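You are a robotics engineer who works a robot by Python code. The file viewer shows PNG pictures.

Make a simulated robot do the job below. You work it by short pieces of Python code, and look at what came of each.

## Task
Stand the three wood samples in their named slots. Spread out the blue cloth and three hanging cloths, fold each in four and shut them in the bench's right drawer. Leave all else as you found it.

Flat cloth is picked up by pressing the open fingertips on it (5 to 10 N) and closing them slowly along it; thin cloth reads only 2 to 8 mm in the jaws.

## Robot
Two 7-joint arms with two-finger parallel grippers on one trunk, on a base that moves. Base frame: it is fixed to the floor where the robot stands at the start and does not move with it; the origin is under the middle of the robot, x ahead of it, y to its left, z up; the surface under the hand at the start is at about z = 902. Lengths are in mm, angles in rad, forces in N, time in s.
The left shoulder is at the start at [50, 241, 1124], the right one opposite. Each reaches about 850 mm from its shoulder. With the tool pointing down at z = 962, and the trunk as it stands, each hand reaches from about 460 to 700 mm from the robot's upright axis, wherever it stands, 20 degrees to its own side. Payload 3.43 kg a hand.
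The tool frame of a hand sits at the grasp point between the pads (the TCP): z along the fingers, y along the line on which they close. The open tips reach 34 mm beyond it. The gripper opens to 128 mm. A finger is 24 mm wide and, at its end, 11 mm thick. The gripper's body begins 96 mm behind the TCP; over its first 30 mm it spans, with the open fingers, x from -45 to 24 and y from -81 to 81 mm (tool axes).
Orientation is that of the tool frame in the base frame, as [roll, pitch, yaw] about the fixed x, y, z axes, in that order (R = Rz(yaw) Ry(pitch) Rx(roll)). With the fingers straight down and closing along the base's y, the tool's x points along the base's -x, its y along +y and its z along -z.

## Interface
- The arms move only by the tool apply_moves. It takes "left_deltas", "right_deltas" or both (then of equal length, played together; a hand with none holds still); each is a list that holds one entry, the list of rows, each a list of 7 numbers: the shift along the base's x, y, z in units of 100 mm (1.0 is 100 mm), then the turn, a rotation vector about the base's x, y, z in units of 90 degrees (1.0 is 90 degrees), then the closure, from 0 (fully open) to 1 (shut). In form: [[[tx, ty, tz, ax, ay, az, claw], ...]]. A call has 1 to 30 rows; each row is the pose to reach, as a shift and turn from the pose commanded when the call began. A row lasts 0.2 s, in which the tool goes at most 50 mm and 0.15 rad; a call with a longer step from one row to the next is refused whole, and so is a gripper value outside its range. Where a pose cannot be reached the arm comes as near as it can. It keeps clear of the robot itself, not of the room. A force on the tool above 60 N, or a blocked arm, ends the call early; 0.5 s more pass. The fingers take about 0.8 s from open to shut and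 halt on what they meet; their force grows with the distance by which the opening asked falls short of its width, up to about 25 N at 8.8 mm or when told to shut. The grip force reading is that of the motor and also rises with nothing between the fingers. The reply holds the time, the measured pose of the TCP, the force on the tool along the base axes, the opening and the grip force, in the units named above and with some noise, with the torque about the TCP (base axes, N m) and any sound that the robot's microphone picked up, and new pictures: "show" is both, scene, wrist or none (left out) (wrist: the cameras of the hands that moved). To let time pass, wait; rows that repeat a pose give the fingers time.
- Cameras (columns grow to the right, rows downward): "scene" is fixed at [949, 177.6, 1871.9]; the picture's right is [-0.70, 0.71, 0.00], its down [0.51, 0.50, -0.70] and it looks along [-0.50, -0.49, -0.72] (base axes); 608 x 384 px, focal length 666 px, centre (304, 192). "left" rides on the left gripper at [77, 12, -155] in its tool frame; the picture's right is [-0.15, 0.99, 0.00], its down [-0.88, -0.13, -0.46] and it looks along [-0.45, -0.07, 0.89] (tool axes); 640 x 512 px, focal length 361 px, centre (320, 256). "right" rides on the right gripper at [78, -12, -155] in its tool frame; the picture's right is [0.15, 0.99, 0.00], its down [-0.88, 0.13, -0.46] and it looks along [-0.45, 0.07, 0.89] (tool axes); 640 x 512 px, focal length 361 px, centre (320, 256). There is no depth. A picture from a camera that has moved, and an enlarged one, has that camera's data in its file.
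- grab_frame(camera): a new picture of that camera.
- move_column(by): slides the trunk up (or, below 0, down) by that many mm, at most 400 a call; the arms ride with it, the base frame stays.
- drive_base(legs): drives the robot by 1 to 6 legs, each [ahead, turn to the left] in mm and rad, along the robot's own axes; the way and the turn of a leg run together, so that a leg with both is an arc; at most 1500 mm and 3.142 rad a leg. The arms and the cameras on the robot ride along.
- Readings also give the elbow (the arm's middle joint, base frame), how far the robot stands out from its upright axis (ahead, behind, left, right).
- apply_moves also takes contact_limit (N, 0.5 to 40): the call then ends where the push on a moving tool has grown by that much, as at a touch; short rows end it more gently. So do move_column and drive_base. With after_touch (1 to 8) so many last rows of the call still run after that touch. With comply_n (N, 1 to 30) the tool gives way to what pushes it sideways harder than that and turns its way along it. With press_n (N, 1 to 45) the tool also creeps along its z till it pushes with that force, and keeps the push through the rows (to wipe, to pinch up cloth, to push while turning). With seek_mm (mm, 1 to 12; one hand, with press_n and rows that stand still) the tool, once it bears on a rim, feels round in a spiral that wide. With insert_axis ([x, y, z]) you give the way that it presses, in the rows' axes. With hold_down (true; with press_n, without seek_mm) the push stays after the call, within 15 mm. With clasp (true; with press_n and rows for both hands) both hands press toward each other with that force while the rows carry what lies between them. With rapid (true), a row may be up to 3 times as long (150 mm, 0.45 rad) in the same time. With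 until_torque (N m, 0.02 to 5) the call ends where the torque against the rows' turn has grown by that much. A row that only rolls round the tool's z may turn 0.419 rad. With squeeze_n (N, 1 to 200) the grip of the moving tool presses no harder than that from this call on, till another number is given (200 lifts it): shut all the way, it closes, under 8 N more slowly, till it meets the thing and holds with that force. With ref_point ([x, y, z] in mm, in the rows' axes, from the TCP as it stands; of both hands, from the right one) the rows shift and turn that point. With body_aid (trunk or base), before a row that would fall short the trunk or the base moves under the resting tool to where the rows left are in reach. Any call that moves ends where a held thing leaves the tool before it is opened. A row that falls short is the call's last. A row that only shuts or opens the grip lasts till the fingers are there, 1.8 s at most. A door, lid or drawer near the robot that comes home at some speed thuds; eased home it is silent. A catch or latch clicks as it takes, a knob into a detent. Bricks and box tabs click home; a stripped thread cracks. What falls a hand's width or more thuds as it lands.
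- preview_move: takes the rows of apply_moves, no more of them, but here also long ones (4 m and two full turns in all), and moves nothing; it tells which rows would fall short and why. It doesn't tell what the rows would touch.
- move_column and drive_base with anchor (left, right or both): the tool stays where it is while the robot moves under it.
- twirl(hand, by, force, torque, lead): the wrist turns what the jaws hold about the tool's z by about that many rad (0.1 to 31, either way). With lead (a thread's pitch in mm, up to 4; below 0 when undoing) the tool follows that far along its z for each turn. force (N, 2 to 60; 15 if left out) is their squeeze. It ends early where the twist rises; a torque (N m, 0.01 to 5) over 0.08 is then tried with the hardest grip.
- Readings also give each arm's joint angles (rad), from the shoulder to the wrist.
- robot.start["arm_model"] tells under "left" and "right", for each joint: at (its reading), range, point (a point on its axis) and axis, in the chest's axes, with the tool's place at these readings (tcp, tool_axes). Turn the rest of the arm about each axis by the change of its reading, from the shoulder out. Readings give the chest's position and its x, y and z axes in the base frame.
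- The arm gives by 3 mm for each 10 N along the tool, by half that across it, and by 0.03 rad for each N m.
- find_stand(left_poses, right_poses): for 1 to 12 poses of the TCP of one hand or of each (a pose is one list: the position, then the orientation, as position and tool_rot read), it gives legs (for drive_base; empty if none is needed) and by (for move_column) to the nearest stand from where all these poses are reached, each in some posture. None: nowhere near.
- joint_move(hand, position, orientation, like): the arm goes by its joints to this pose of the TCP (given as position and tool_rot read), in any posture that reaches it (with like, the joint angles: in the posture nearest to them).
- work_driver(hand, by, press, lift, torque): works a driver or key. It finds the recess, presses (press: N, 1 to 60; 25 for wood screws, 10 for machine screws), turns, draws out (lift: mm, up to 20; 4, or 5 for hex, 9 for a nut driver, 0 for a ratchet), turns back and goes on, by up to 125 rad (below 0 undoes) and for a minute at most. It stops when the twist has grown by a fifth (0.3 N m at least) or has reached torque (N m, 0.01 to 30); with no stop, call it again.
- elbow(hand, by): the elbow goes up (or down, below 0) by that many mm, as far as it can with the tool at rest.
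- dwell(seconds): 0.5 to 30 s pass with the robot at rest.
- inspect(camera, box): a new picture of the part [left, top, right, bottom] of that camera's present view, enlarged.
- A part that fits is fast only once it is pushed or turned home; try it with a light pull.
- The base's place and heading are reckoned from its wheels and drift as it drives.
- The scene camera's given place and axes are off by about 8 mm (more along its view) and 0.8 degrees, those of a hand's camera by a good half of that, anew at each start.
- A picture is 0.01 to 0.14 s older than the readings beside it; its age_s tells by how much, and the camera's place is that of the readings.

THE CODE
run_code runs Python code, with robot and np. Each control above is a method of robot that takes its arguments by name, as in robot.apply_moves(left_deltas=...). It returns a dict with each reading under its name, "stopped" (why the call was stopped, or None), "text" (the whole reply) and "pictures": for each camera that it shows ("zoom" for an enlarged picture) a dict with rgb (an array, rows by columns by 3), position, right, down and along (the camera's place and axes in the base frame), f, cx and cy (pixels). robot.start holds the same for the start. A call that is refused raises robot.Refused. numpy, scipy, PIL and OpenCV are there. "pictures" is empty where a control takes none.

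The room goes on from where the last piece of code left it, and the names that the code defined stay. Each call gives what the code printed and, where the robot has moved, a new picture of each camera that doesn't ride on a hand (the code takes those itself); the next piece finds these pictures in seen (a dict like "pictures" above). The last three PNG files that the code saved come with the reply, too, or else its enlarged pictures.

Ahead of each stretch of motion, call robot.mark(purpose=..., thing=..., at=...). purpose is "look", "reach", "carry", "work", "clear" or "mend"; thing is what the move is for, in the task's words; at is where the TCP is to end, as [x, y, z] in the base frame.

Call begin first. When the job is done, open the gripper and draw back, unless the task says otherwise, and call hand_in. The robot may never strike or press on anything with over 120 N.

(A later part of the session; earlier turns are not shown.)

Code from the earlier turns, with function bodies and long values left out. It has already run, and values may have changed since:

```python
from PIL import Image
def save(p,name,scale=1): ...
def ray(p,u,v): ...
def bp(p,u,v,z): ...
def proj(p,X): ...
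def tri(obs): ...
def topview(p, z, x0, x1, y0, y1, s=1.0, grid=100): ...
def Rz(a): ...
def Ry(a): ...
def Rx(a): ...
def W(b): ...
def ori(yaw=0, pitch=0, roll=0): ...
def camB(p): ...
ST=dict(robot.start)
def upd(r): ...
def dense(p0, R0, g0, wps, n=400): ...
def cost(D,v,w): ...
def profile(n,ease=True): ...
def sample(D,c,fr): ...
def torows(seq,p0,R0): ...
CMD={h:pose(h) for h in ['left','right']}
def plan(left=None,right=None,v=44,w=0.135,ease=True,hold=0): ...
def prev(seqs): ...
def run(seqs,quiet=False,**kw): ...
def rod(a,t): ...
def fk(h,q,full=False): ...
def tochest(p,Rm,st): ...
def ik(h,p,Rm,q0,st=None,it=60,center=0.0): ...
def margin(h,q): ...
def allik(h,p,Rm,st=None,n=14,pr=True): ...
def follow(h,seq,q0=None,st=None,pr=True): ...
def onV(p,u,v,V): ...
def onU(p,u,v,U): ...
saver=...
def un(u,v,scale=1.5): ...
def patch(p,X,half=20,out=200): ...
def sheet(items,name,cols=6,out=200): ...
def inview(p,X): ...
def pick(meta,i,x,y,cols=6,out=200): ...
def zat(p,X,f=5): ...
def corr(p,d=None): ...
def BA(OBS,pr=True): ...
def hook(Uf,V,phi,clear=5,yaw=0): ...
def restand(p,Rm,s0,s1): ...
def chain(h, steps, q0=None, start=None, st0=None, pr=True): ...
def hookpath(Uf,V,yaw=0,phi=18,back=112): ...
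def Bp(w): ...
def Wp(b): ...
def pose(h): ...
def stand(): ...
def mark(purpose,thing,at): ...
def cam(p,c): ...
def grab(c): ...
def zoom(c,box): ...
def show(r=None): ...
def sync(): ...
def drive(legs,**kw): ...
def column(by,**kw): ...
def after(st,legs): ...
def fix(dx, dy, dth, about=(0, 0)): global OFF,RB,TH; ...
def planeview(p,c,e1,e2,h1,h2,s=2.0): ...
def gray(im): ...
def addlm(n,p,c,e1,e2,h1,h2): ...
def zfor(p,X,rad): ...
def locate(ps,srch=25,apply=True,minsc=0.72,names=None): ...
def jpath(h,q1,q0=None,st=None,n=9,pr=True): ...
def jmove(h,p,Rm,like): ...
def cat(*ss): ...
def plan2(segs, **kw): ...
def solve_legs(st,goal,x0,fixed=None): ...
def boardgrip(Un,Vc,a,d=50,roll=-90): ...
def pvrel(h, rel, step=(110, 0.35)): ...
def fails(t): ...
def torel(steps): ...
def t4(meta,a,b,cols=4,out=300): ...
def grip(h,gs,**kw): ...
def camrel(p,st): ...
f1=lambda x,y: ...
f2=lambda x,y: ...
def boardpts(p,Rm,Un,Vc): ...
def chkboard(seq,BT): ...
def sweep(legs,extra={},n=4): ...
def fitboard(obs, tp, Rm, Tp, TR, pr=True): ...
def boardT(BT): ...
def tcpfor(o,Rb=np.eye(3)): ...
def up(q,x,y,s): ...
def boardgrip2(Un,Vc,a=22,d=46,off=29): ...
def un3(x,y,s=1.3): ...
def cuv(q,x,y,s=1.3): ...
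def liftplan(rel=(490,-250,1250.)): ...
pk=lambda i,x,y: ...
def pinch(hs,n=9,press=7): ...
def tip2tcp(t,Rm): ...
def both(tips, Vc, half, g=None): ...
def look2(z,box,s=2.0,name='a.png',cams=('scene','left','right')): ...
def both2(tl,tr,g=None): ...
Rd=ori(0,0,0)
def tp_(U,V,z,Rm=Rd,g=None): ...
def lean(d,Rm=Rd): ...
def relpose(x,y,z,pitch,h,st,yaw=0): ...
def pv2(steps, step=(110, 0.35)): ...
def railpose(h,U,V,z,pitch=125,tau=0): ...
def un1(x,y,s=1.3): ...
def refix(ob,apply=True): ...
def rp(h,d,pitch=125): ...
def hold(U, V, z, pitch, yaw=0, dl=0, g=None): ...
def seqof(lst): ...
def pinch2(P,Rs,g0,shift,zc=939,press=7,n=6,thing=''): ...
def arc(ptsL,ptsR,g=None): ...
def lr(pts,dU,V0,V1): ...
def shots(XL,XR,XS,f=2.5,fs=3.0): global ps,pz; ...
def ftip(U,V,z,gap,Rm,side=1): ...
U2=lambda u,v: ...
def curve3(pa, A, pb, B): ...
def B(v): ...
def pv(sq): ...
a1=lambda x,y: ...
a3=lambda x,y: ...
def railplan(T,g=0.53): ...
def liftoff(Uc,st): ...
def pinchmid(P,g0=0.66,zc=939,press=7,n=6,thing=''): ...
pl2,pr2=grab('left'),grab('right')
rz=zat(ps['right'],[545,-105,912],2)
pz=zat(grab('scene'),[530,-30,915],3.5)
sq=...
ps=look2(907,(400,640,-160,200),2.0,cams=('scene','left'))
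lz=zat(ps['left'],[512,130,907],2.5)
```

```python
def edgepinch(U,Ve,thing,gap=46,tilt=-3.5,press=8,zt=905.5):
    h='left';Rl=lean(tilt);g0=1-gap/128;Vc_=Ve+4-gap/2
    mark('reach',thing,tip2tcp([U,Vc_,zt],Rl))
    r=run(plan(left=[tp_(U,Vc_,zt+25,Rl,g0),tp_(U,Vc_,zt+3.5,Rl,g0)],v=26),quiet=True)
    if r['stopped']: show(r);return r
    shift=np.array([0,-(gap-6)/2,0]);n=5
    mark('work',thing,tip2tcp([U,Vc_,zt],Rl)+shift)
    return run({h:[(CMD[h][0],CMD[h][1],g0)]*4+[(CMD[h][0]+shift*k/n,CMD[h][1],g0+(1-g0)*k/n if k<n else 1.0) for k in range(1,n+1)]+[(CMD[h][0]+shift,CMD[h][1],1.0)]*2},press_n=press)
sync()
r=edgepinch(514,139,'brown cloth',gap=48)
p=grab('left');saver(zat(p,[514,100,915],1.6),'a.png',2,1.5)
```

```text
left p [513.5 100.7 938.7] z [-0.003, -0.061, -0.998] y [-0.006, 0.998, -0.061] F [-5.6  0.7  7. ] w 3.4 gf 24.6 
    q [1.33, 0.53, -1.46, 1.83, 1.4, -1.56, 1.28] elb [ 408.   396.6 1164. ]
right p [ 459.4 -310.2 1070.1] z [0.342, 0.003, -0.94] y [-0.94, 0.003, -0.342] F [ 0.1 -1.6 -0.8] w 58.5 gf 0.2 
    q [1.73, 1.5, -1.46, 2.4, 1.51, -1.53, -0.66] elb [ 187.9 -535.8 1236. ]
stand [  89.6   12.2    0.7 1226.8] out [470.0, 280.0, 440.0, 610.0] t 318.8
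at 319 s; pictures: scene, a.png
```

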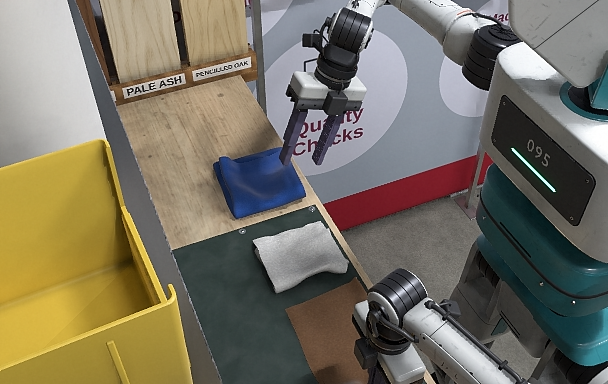

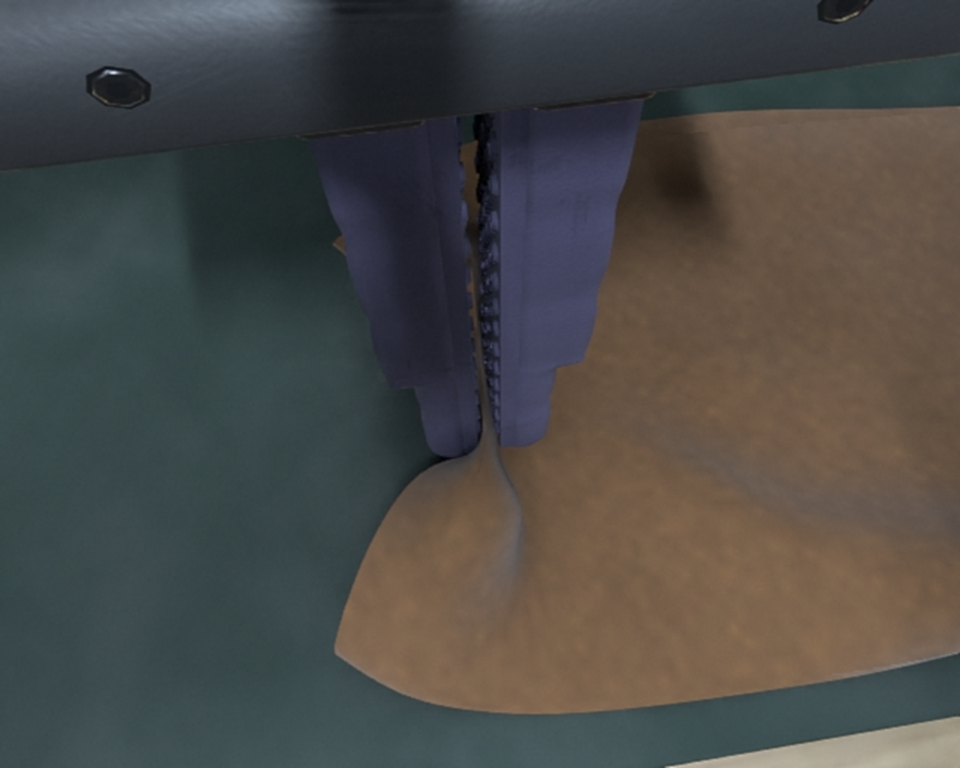

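```python
sync()
for ln in (30,36,42,50):
    sq=plan(left=[tp_(513,92,940,lean(0),1.0),tp_(513,52,998,lean(8),1.0),tp_(513,-12,996,lean(ln*0.65),1.0),tp_(513,-57,930,lean(ln),1.0)],v=28)
    print(ln,pv(sq))
```

```text
30 (11, ["left 9, 10, 11 | row 9: the arm would meet the robot's body"])
36 (12, ["left 9, 10, 11, 12 | row 9: the arm would meet the robot's body"])
42 (12, ["left 8, 9, 10, 11, 12 | row 8: the arm would meet the robot's body"])
50 (12, ["left 8, 9, 10, 11, 12 | row 8: the arm would meet the robot's body"])
at 319 s; pictures: scene
```

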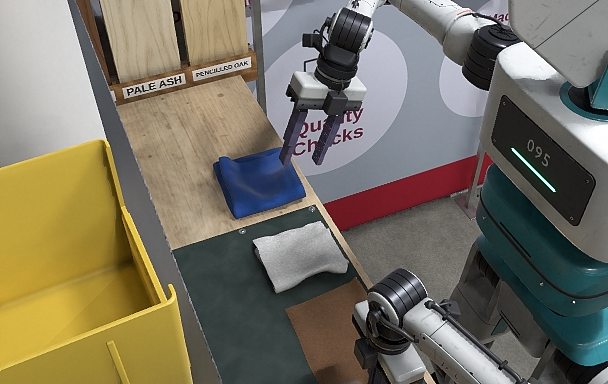

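```python
st=stand()
def arc2(U,V0,V1,ln):
    Vm=(V0+V1)/2
    return [tp_(U,V0-8,940,lean(0),1.0),tp_(U,Vm+32,998,lean(8),1.0),tp_(U,Vm-32,996,lean(ln*0.65),1.0),tp_(U,V1,930,lean(ln),1.0)]
print(pv(plan(left=arc2(513,100,-57,15),v=28)),pv(plan(left=arc2(513,100,-57,22),v=28)))
for dth in (-12,-20):
  for ln in (35,45):
    s1=(st[0],st[1],st[2]+dth,st[3])
    print(dth,ln,pv2([('st',s1),{'left':CMD['left']}]+[{'left':w[:2]} for w in arc2(513,100,-57,ln)]+[{'left':tp_(513,-110,950,lean(ln))[:2]},{'left':tp_(513,-110,1010,lean(20))[:2]}],step=(60,0.2)))
```

```text
(11, 'every row is in reach') (11, ["left 10, 11 | row 10: the arm would meet the robot's body"])
-12 35 ([2, 3, 5, 7, 9, 10, 12], ["left 10, 11 | row 10: the arm would meet the robot's body"])
-12 45 ([2, 3, 5, 7, 9, 10, 13], ["left 9, 10, 11, 12 | row 9: the arm would meet the robot's body"])
-20 35 ([3, 4, 6, 8, 10, 11, 13], 'every row is in reach')
-20 45 ([3, 4, 6, 8, 10, 11, 14], ["left 11, 12 | row 11: the arm would meet the robot's body"])
at 319 s; pictures: scene
```

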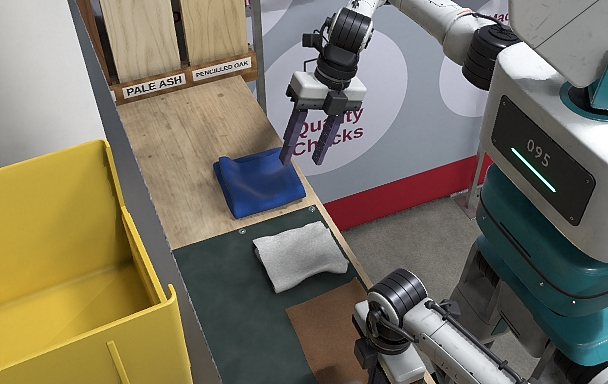

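```python
wps=arc2(513,100,-57,35)
mark('work','brown cloth',wps[-1][0])
r=run(plan(left=[tp_(513,96,925,lean(-1),1.0),tp_(513,85,955,lean(2),1.0)],v=28),quiet=True)
r=drive([(0,-20)],anchor='left')
sq=plan(left=wps[1:],v=28);print(pv(sq))
r=run(sq)
p=grab('left');saver(p,'a.png',2,1.3)
pz=zat(grab('scene'),[513,-40,920],4);Image.fromarray(pz['rgb']).resize((1216,768),Image.LANCZOS).save('c.png')
```

```text
left p [512.7  83.8 986.4] z [0.003, 0.028, -1.0] y [0.0, 1.0, 0.028] F [-4.8 -1.7  0.5] w 3.4 gf 25.2 
    q [1.39, 0.91, -1.38, 2.14, 1.5, -1.7, 1.56] elb [ 486.6  375.3 1193. ]
right p [ 328.  -416.1 1069.7] z [0.322, -0.113, -0.94] y [-0.882, 0.325, -0.342] F [-0.5 -0.5 -1.1] w 58.5 gf 0.1 
    q [1.72, 1.5, -1.45, 2.4, 1.5, -1.53, -0.65] elb [  -5.  -535.8 1236. ]
stand [  88.3   10.4  -19.3 1227.4] out [420.0, 280.0, 540.0, 610.0] t 323.4
(10, 'every row is in reach')
left p [513.1 -76.3 958. ] z [0.004, 0.571, -0.821] y [0.001, 0.821, 0.571] F [-2.2 -1.3 -0.4] w 3.4 gf 24.7 
    q [1.68, -0.12, -2.0, 1.18, 1.84, -1.82, 1.55] elb [ 487.9   71.9 1251. ]
right p [ 327.9 -416.2 1069.8] z [0.322, -0.113, -0.94] y [-0.882, 0.325, -0.342] F [-0.  -2.4 -2. ] w 58.5 gf 0.0 
    q [1.72, 1.5, -1.45, 2.4, 1.5, -1.53, -0.65] elb [  -5.  -535.8 1236. ]
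stand [  88.3   10.4  -19.3 1227.4] out [520.0, 280.0, 300.0, 610.0] t 325.9
at 326 s; pictures: scene, a.png, c.png
```

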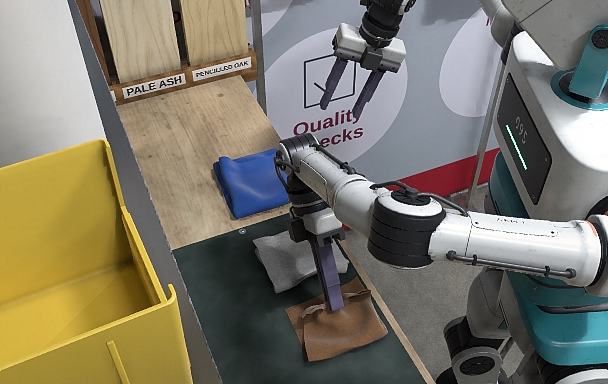

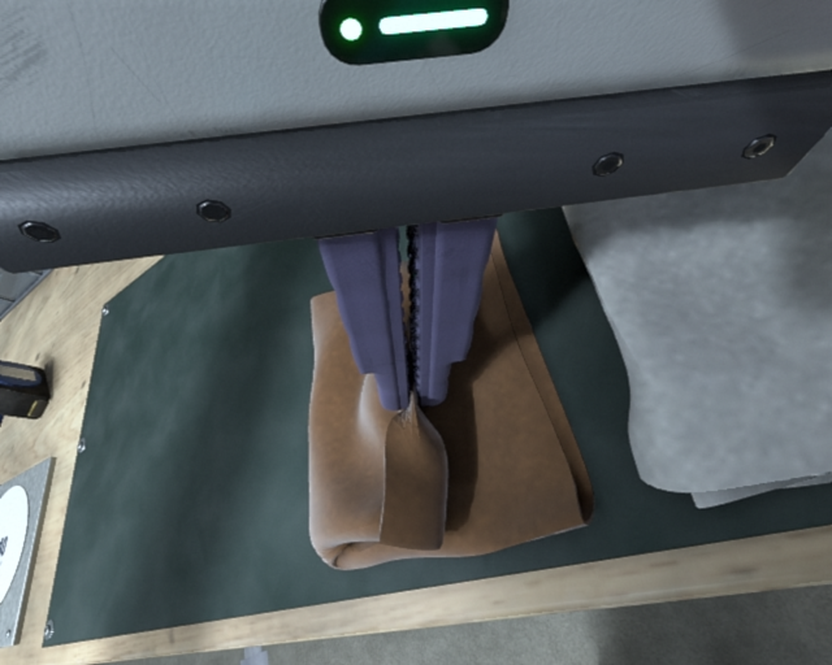

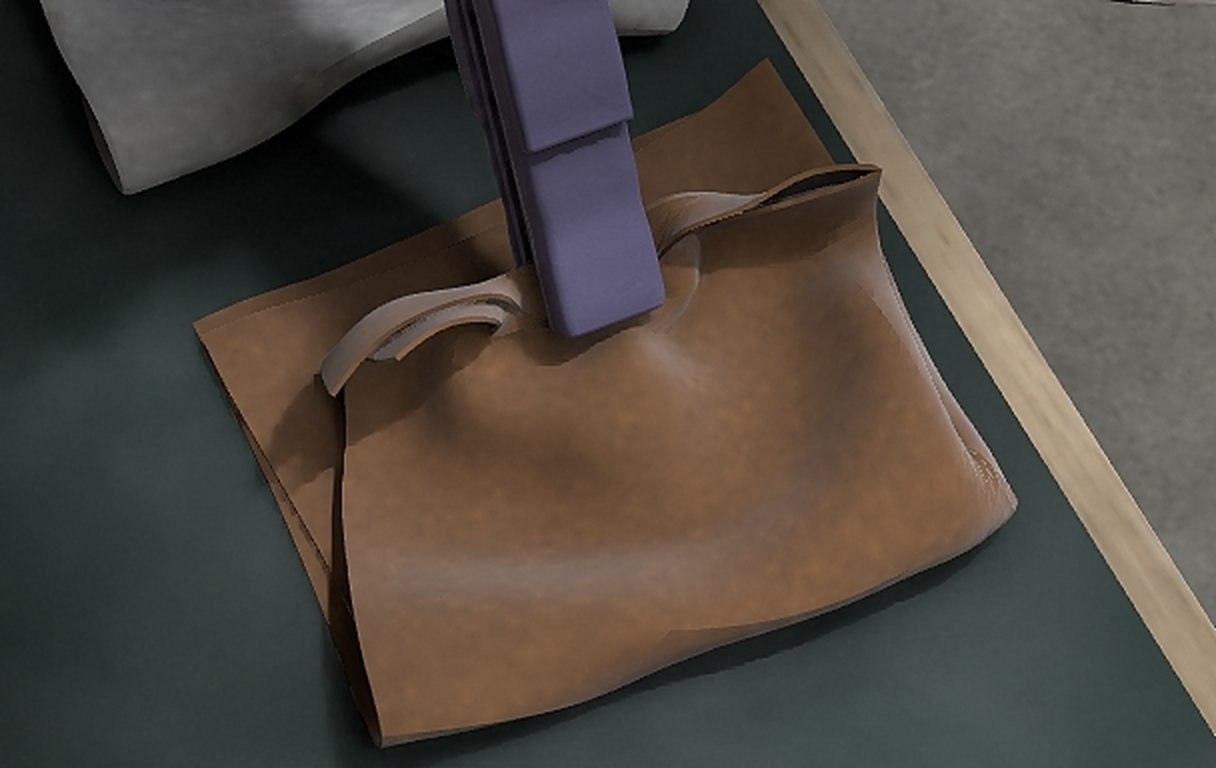

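```python
print(bp(pz,382/2,745/2,909),bp(pz,1016/2,505/2,912),bp(pz,194/2,327/2,906),bp(pz,767/2,60/2,912))
sync();mark('clear','brown cloth',tip2tcp([513,-60,927],lean(35)))
w=tp_(513,-59,927,lean(35),1.0)
r=run({'left':[w,(w[0],w[1],0.72),(w[0],w[1],0.72)]})
p=grab('left');saver(p,'a.png',2,1.3)
pz=zat(grab('scene'),[513,-40,920],4);Image.fromarray(pz['rgb']).resize((1216,768),Image.LANCZOS).save('c.png')
```

```text
[589.8  11.6 909. ] [445.7  15.1 912. ] [ 585.2 -100.2  906. ] [ 440.8 -110.8  912. ]
left p [512.6 -78.4 954.9] z [-0.007, 0.575, -0.818] y [-0.003, 0.818, 0.575] F [-3.8  0.2 -0.7] w 35.4 gf 0.0 
    q [1.66, -0.13, -2.0, 1.14, 1.84, -1.83, 1.55] elb [ 486.2   68.  1247. ]
right p [ 327.9 -416.2 1069.8] z [0.322, -0.113, -0.94] y [-0.882, 0.325, -0.342] F [-0.1 -2.5 -2.1] w 58.5 gf 0.1 
    q [1.72, 1.5, -1.45, 2.4, 1.5, -1.53, -0.65] elb [  -5.4 -534.9 1235.9]
stand [  88.3   10.4  -19.3 1227.4] out [520.0, 280.0, 300.0, 610.0] t 327.0
at 327 s; pictures: scene, a.png, c.png
```

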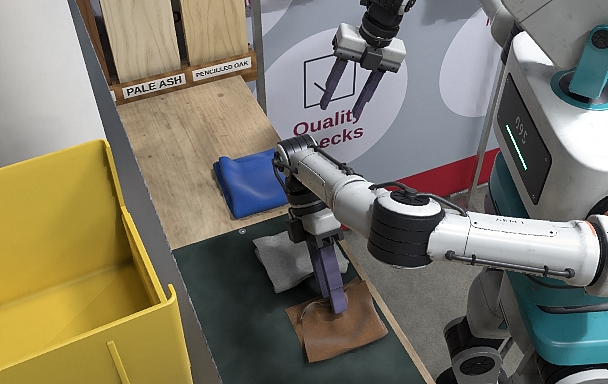

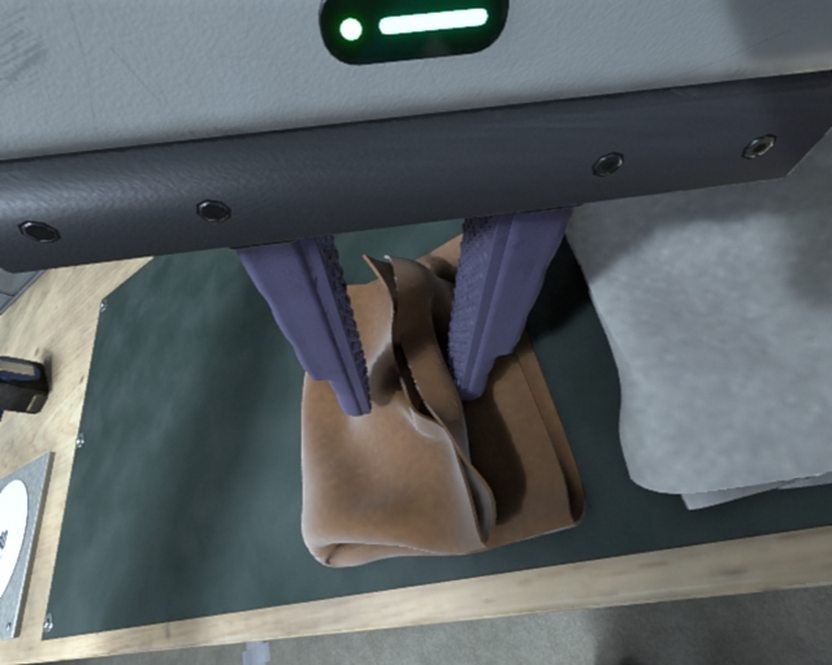

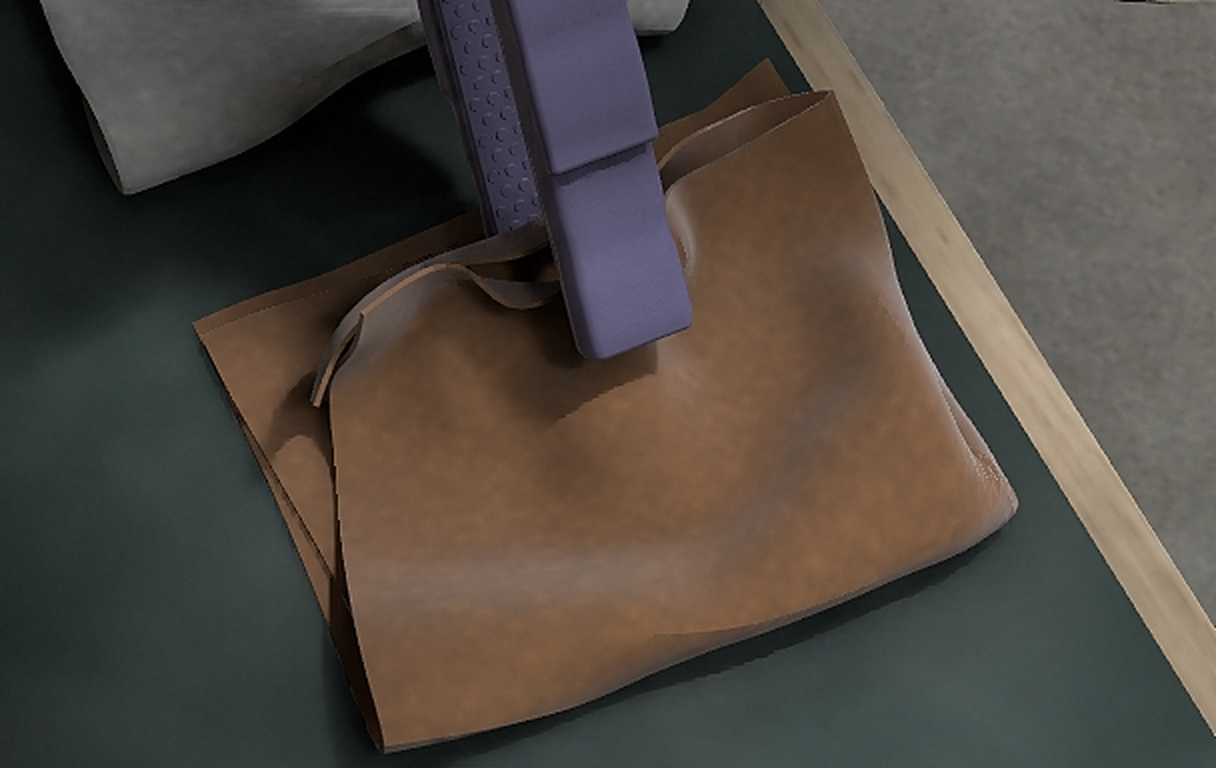

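```python
mark('clear','brown cloth',tip2tcp([505,-100,1010],lean(15)))
sq=plan2([(dict(left=[tp_(513,-85,928,lean(33),0.72),tp_(513,-110,938,lean(30),0.72),tp_(512,-118,965,lean(24),0.7),tp_(508,-100,1010,lean(14),0.62)]),dict(v=24))])
print(pv(sq))
r=run(sq)
p=grab('left');saver(p,'a.png',2,1.3)
pz=zat(grab('scene'),[513,-40,920],4);Image.fromarray(pz['rgb']).resize((1216,768),Image.LANCZOS).save('c.png')
```

```text
(7, 'every row is in reach')
left p [ 507.5 -108.5 1043.2] z [-0.003, 0.24, -0.971] y [0.001, 0.971, 0.24] F [-3.9  0.  -0.8] w 47.3 gf 0.1 
    q [1.85, 0.09, -1.79, 1.43, 1.89, -1.67, 1.62] elb [ 504.1  133.4 1309. ]
right p [ 327.8 -416.1 1069.8] z [0.322, -0.113, -0.94] y [-0.882, 0.325, -0.342] F [ 0.4 -1.7 -2.9] w 58.5 gf 0.1 
    q [1.72, 1.5, -1.45, 2.4, 1.5, -1.52, -0.65] elb [  -6.3 -535.2 1236. ]
stand [  88.3   10.4  -19.3 1228.1] out [500.0, 280.0, 310.0, 610.0] t 328.8
at 329 s; pictures: scene, a.png, c.png
```

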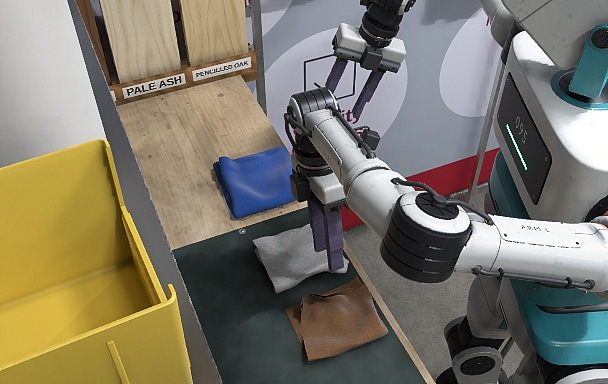

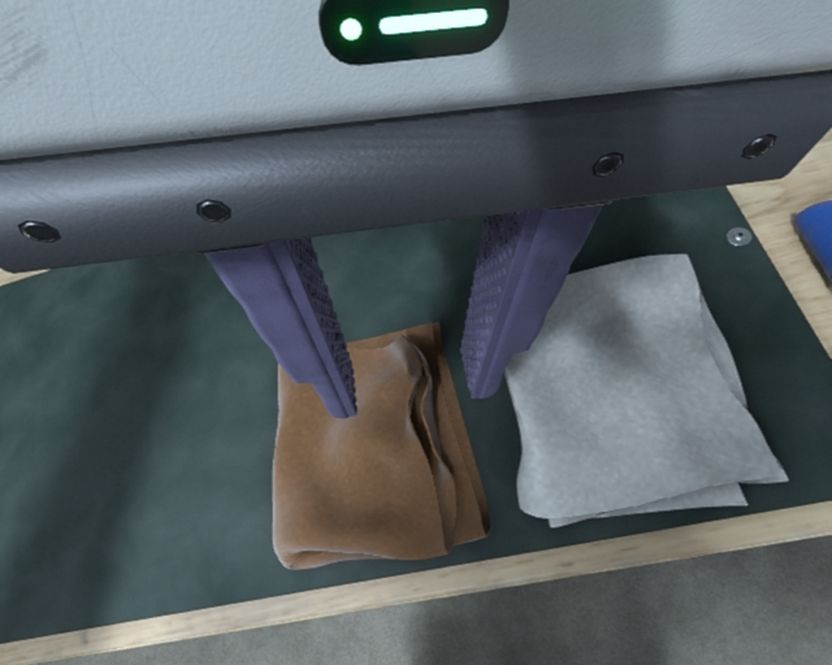

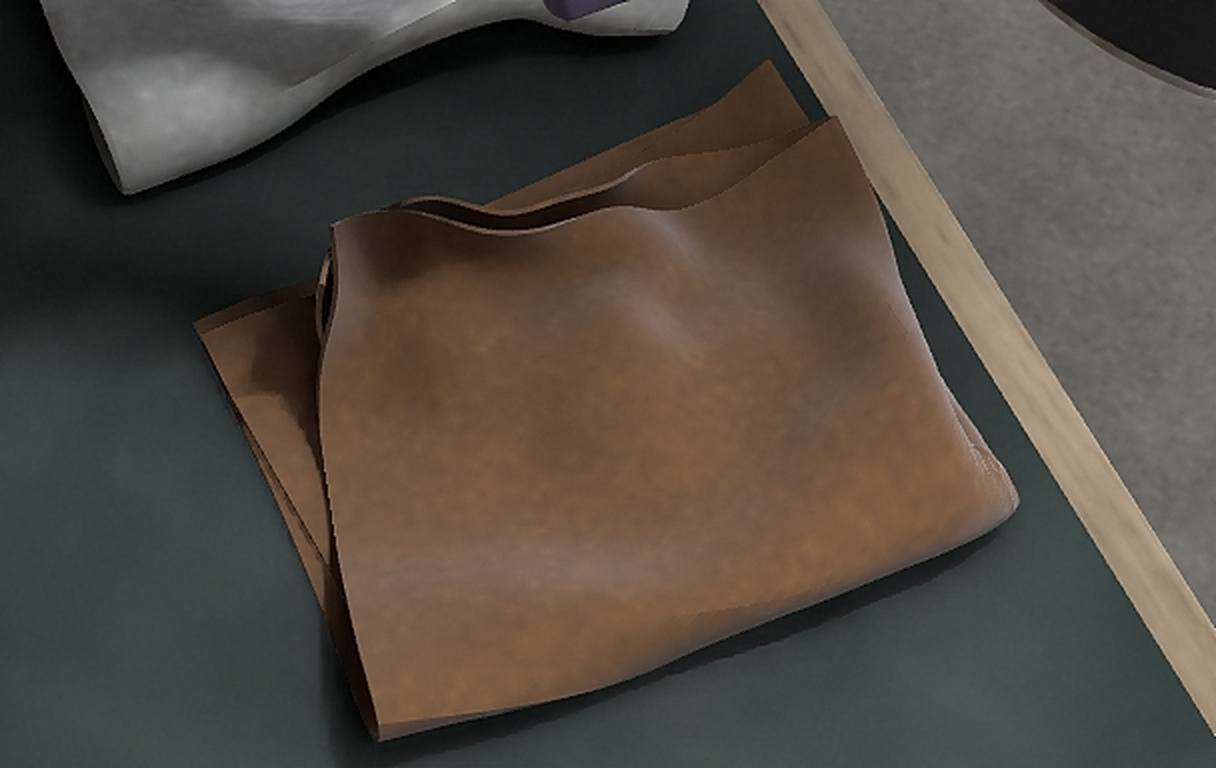

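```python
print(Bp([0,0,0]),robot.start['pictures'].keys())
p=grab('scene')
for uv in [(607,383),(607,300),(607,230),(607,180),(520,383)]: print(uv,bp(p,*uv,0))
ims=[robot.start['pictures']['scene']['rgb'],p['rgb']]
Image.fromarray(np.hstack(ims)).save('a.png')
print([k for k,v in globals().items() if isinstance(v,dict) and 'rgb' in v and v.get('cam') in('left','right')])
```

```text
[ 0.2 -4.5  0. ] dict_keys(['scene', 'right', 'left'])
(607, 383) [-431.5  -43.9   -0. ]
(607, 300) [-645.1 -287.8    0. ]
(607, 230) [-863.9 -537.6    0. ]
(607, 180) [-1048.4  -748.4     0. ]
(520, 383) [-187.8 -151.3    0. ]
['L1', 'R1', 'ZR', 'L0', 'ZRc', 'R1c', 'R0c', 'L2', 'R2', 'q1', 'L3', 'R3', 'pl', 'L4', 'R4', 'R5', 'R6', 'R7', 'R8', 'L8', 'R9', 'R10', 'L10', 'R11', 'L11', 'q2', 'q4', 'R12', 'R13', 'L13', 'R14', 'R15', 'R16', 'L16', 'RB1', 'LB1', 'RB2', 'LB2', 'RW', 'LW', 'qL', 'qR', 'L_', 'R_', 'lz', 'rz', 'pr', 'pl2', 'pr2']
at 329 s; pictures: a.png
```

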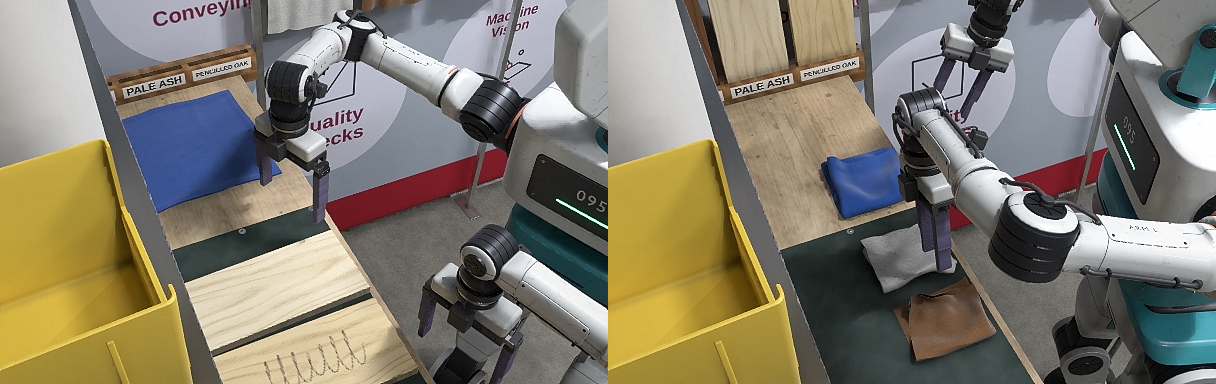

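```python
st=stand();sync()
Lp=relpose(520,115,1090,85,'left',st,-6);Rp=relpose(520,-115,1090,85,'right',st,6)
lm=restand(np.array([490,90,1075.]),ori(0,40,55),(0,0,0,0),(*st[:3],0));rm=restand(np.array([450,-210,1065.]),ori(3,45,-90),(0,0,0,0),(*st[:3],0))
sqL=plan(left=[(*lm,0.55),(*Lp,0.53)],right=[(*rm,0.53),(*Rp,0.53)],v=44,w=0.14)
print(pv(sqL))
T={'left':(-211,-838,1005),'right':(-402,-836,1000)};wp=railplan(T)
for g in [(-170,-210,-100),(-200,-205,-98),(-140,-220,-103)]:
    s1=(*g,st[3])
    legs=solve_legs(st,g,[(-200,-15),(0,-50),(260,-15)]);print(legs)
    e=np.array(g[:2])+345*np.array([np.cos(np.radians(g[2])),np.sin(np.radians(g[2]))])
    lo=liftoff(-307,s1)[:4]+[hold((-307+e[0])/2,-680,1335,60,-94,g=1.0),hold(e[0],e[1],1184,26,g[2],g=1.0)]
    print(g,pv2([{'left':lm,'right':rm},{'left':Lp,'right':Rp},('st',s1)]+[{h:wp[h][i][:2] for h in wp} for i in (0,1,3)]+[{h:x[h][:2] for h in x} for x in lo],step=(130,0.4)))
```

```text
(19, 'every row is in reach')
[[-244.6, -9.5], [0.0, -63.7], [322.2, -7.4]]
(-170, -210, -100) ([4, 7, 9, 10, 11, 12, 13, 15, 16, 17, 19], ["left 16, 17, 18, 19 | row 16: the arm would meet the robot's body"])
[[-272.6, -8.4], [-0.0, -67.9], [326.3, -2.4]]
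(-200, -205, -98) ([4, 7, 9, 10, 11, 12, 13, 15, 16, 17, 19], 'every row is in reach')
[[-212.8, -10.5], [0.0, -59.8], [321.3, -13.5]]
(-140, -220, -103) ([4, 7, 9, 10, 11, 12, 13, 15, 16, 17, 19], ["left 16, 17, 18, 19 | row 16: the arm would meet the robot's body"])
at 329 s; pictures: scene
```

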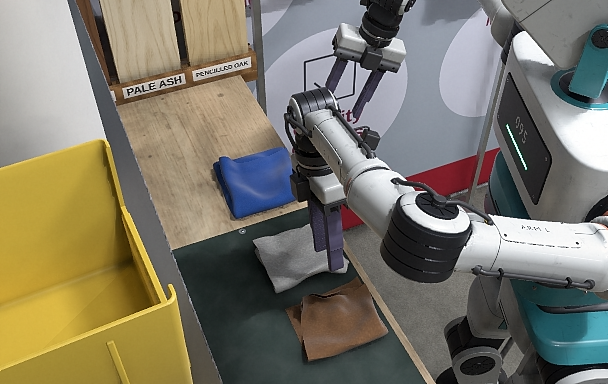

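```python
mark('reach','purple hanging cloth',Rp[0])
r=run(sqL,quiet=True)
legs=solve_legs(stand(),(-205,-203,-97),[(-250,0),(0,-55),(300,-20)]);print(legs)
e=after(stand(),legs)
mark('reach','purple hanging cloth',restand(CMD['right'][0],np.eye(3),stand(),e)[0])
r=drive(legs)
pl,pr=grab('left'),grab('right')
saver(pl,'a.png',1,1.4);saver(pr,'b.png',3,1.4)
```

```text
[[-304.4, -0.0], [-0.0, -65.9], [314.6, -11.8]]
left p [-155.9 -726.  1089.5] z [-0.226, -0.971, -0.078] y [-0.015, -0.077, 0.997] F [-1.4  2.8  1. ] w 60.5 gf 0.2 
    q [1.88, 0.45, -2.38, 2.31, -0.1, -1.65, 0.7] elb [ 117.  -568.6 1300. ]
right p [-383.3 -697.2 1090. ] z [-0.028, -0.996, -0.085] y [0.0, 0.085, -0.996] F [-2.8 -0.2 -2.8] w 58.5 gf 0.0 
    q [1.31, 0.75, -1.78, 2.32, -0.33, -1.51, 0.13] elb [-670.9 -420.9 1160. ]
stand [-201.5 -199.6  -97.4 1227. ] out [560.0, 280.0, 430.0, 500.0] t 340.3
at 340 s; pictures: scene, a.png, b.png
```

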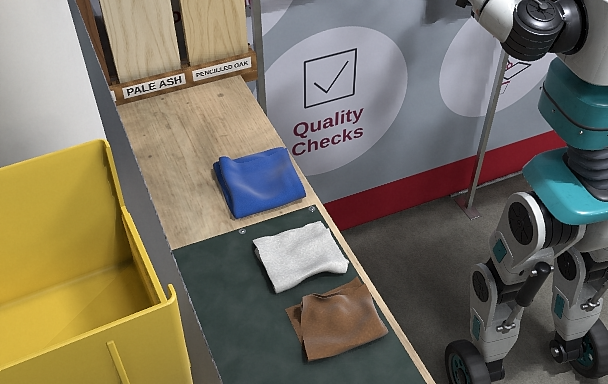

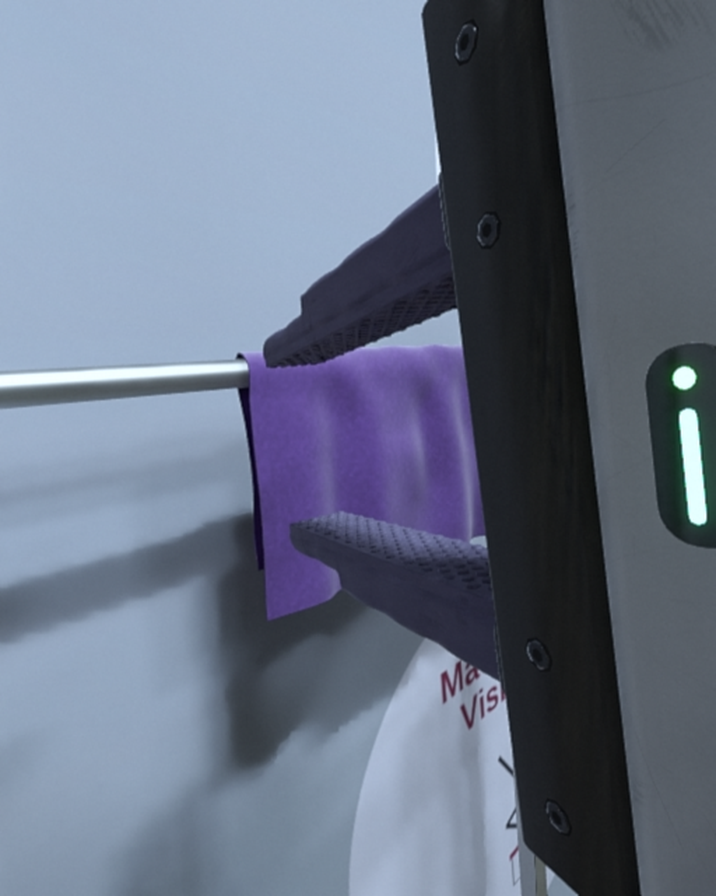

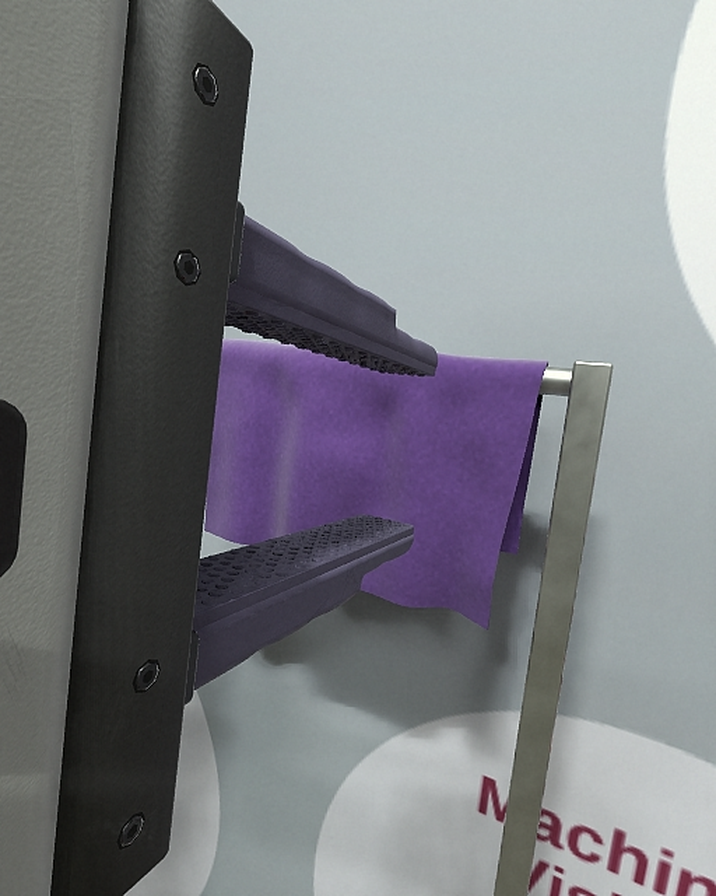

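```python
print('L top',onV(pl,*a1(248,374),-831),'R top',onV(pr,*a3(543,380),-831))
print('post',onV(pr,*a3(572,380),-830),onV(pr,*a3(610,380),-830),onV(pr,*a3(530,700),-830))
for V in (-825,-835,-845): print(V,'L corner',onV(pl,*a1(268,620),V),'R corner',onV(pr,*a3(487,630),V))
for V in (-850,-860): print(V,'back L',onV(pl,*a1(259,570),V),'back R',onV(pr,*a3(517,553),V))
print(tri([(pl,*a1(248,374)),(pl2,0,0)])[0] if False else '')
```

```text
L top [-183.9 -831.  1118.2] R top [-426.7 -831.  1121.7]
post [-441.2 -830.  1122.9] [-458.9 -830.  1124.5] [-444.3 -830.   940.5]
-825 L corner [-174.1 -825.   986.9] R corner [-416.2 -825.   976.9]
-835 L corner [-179.3 -835.   981.7] R corner [-414.7 -835.   972. ]
-845 L corner [-184.5 -845.   976.5] R corner [-413.2 -845.   967.1]
-850 back L [-185.5 -850.  1005.6] back R [-423.8 -850.  1018. ]
-860 back L [-190.7 -860.  1001.6] back R [-422.7 -860.  1014.9]
at 340 s; pictures: none, as the robot has not moved
```

```python
T={'left':(-201,-839,1006),'right':(-396,-837,1000)};wp=railplan(T);sync()
mark('reach','purple hanging cloth',wp['right'][3][0])
sq=plan(**{h:wp[h][:2] for h in wp},v=40);print(pv(sq))
r=run(sq)
pl2,pr2=grab('left'),grab('right')
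lz=zat(pl2,[-200,-825,1000],2);rz=zat(pr2,[-400,-825,1000],2)
Image.fromarray(np.hstack([np.rot90(lz['rgb'],1),np.rot90(rz['rgb'],3)])).resize((1536,960),Image.LANCZOS).save('a.png')
```

```text
(7, 'every row is in reach')
left p [-198.1 -756.1  969.8] z [-0.101, -0.814, 0.573] y [-0.001, 0.576, 0.818] F [-1.5  3.4 -1.5] w 60.5 gf 0.1 
    q [1.02, 0.15, -2.21, 1.2, -0.95, -1.9, 0.69] elb [  28.4 -538.5 1055. ]
right p [-398.9 -754.5  963.6] z [0.108, -0.814, 0.571] y [0.007, -0.574, -0.819] F [-7.9  0.5 -3.4] w 58.5 gf 0.1 
    q [0.93, 0.42, -1.98, 1.2, -1.37, -1.58, 0.95] elb [-584.2 -430.2 1047. ]
stand [-201.6 -199.9  -97.4 1226.2] out [630.0, 280.0, 340.0, 420.0] t 342.2
at 342 s; pictures: scene, a.png
```

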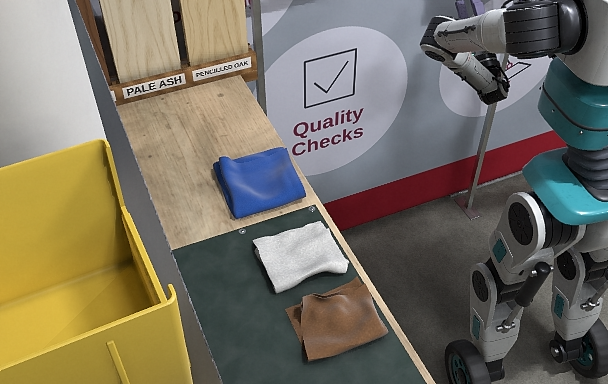

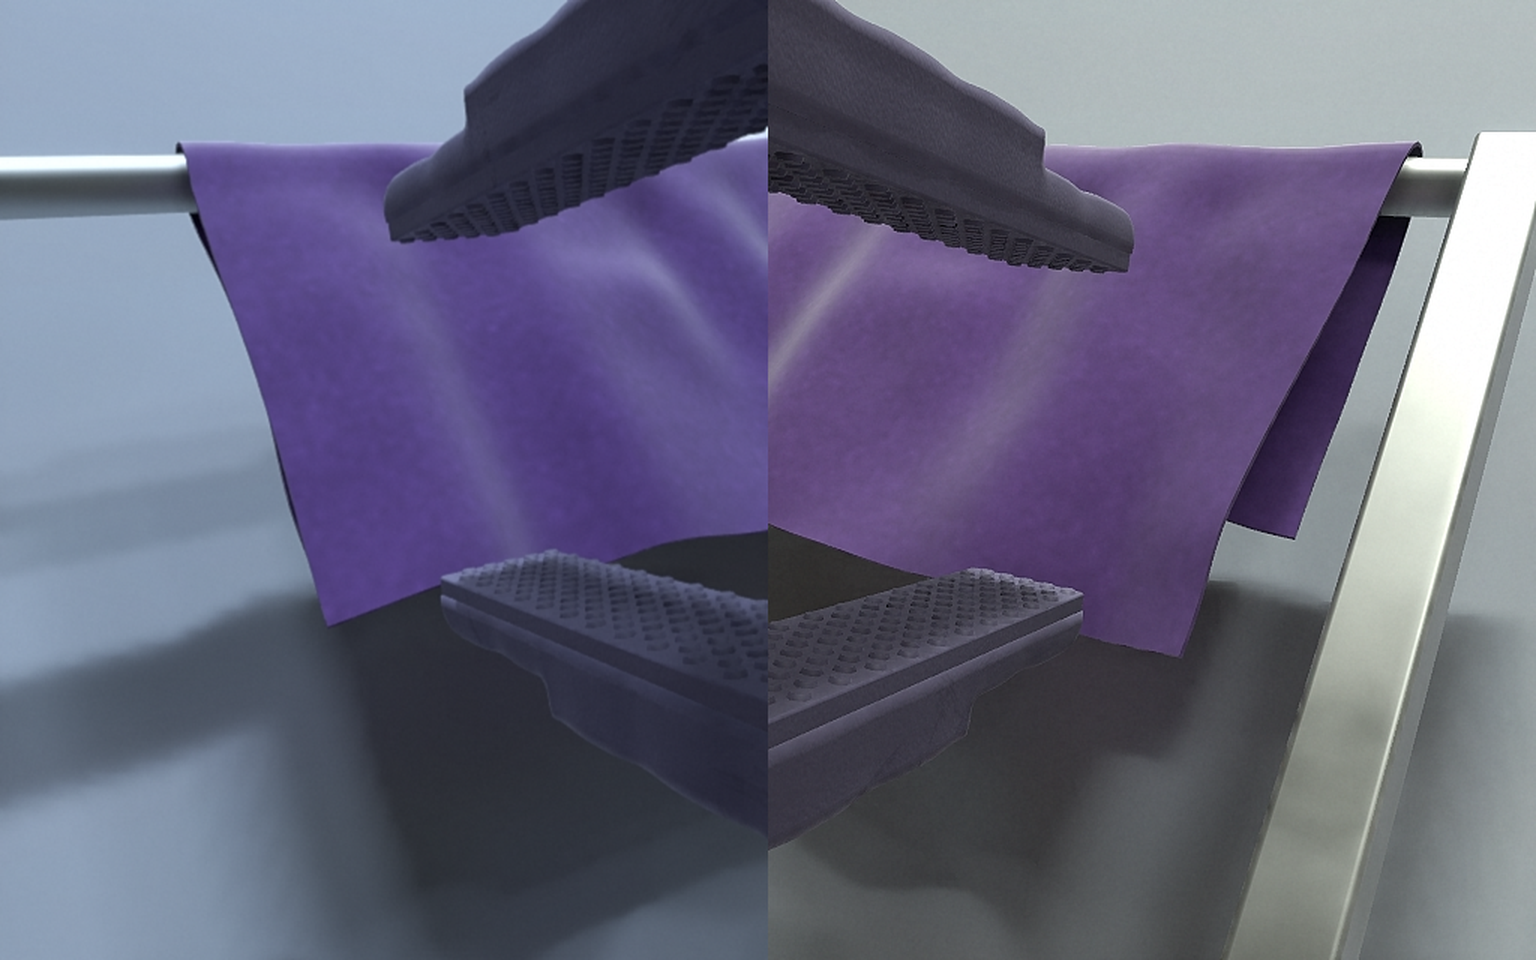

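```python
print('L',tri([(pl,*a1(268,620)),(lz,*un1(328,626,1.5))]))
print('R',tri([(pr,*a3(487,630)),(rz,*un3(1182-768,656,1.5))]))
print('Rback',tri([(pr,*a3(517,553)),(rz,*un3(1295-768,538,1.5))]))
```

```text
L (array([-183.5, -843.1,  977.5]), [array([-0. , -0.1]), array([0.1, 0.1])])
R (array([-414. , -842.3,  968.5]), [array([-0. , -0.5]), array([-0.1,  1.2])])
Rback (array([-422.4, -864.6, 1013.5]), [array([-0. , -0.2]), array([-0. ,  0.4])])
at 342 s; pictures: none, as the robot has not moved
```

```python
T={'left':(-203,-846,1005),'right':(-395,-846,998)};wp=railplan(T)
mark('reach','purple hanging cloth',wp['right'][3][0])
sq=plan(**{h:wp[h][2:] for h in wp},v=22)
for h in sq: sq[h]+=[(sq[h][-1][0],sq[h][-1][1],1.0)]*2
print(pv(sq))
r=run(sq)
pl2,pr2=grab('left'),grab('right')
lz=zat(pl2,[-200,-835,1020],2);rz=zat(pr2,[-400,-835,1020],2)
Image.fromarray(np.hstack([np.rot90(lz['rgb'],1),np.rot90(rz['rgb'],3)])).save('a.png')
HALF=99;Uc=-299;st=stand()
e=np.array(st[:2])+345*np.array([np.cos(np.radians(st[2])),np.sin(np.radians(st[2]))])
lo=[hold(Uc,-783,1030,115,-90,g=1.0),hold(Uc,-743,1120,95,-90,g=1.0),hold(Uc,-743,1270,80,-90,g=1.0),hold(Uc,-748,1378,75,-91,g=1.0),hold((Uc+e[0])/2,-680,1335,60,-95,g=1.0),hold(e[0]-7,e[1]-45,1240,38,st[2],g=1.0),hold(e[0],e[1],1184,26,st[2],g=1.0)]
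sync();sq=plan(**seqof(lo),v=42);print(pv(sq))
```

```text
(7, 'every row is in reach')
left p [-199.8 -818.9  985.8] z [-0.106, -0.816, 0.568] y [0.002, 0.571, 0.821] F [-0.4  3.1  0. ] w 2.0 gf 25.3 
    q [1.0, 0.15, -2.03, 1.02, -1.03, -1.67, 0.75] elb [  29.  -537.2 1054. ]
right p [-398.7 -818.5  978.4] z [0.107, -0.817, 0.567] y [0.004, -0.57, -0.822] F [-6.9 -0.4 -1.4] w 2.7 gf 25.1 
    q [0.97, 0.31, -1.94, 0.95, -1.33, -1.46, 1.08] elb [-552.2 -450.7 1052. ]
stand [-201.6 -199.9  -97.4 1227.4] out [680.0, 280.0, 340.0, 390.0] t 345.4
(20, 'every row is in reach')
at 346 s; pictures: scene, a.png
```

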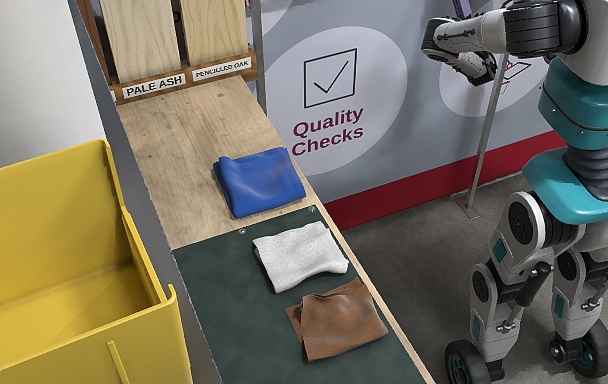

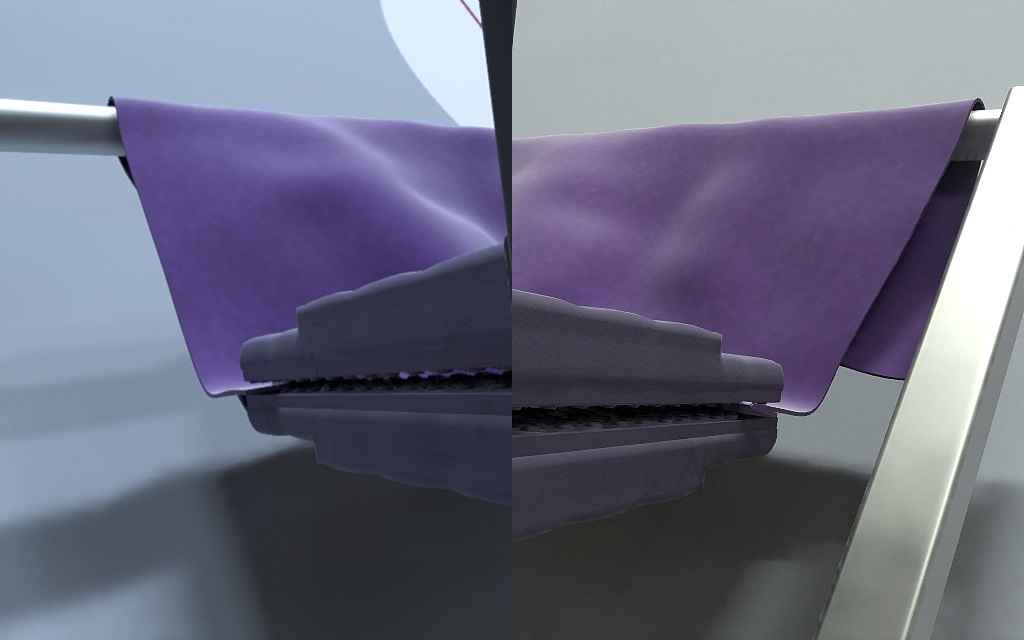

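```python
mark('carry','purple hanging cloth',lo[-1]['right'][0])
r=run(sq)
if not r['stopped'] and min(ST['left_grip_width'],ST['right_grip_width'])>1.0:
    pl2,pr2=grab('left'),grab('right')
    Image.fromarray(np.hstack([np.rot90(pl2['rgb'],1),np.rot90(pr2['rgb'],3)])).save('b.png')
    legs=solve_legs(stand(),(98,170,0),[(-420,0),(80,97),(200,0)]);print(legs)
```

```text
left p [-142.4 -540.  1214. ] z [-0.158, -0.421, -0.893] y [-0.118, -0.89, 0.441] F [-2.   2.4  1.2] w 2.0 gf 25.0 
    q [2.05, 0.65, -1.21, 2.29, 1.83, -1.74, 0.1] elb [ 174.9 -524.9 1354. ]
right p [-346.2 -513.9 1214.6] z [0.043, -0.447, -0.894] y [0.113, 0.891, -0.44] F [-2.3 -0.5 -1.8] w 2.7 gf 24.9 
    q [2.19, 0.69, -1.35, 2.29, 1.88, -1.63, 0.06] elb [-652.6 -394.1 1377. ]
stand [-201.5 -199.8  -97.4 1227.5] out [360.0, 280.0, 480.0, 490.0] t 350.1
[[-424.4, 0.0], [76.8, 97.4], [199.7, -0.0]]
at 350 s; pictures: scene, b.png
```

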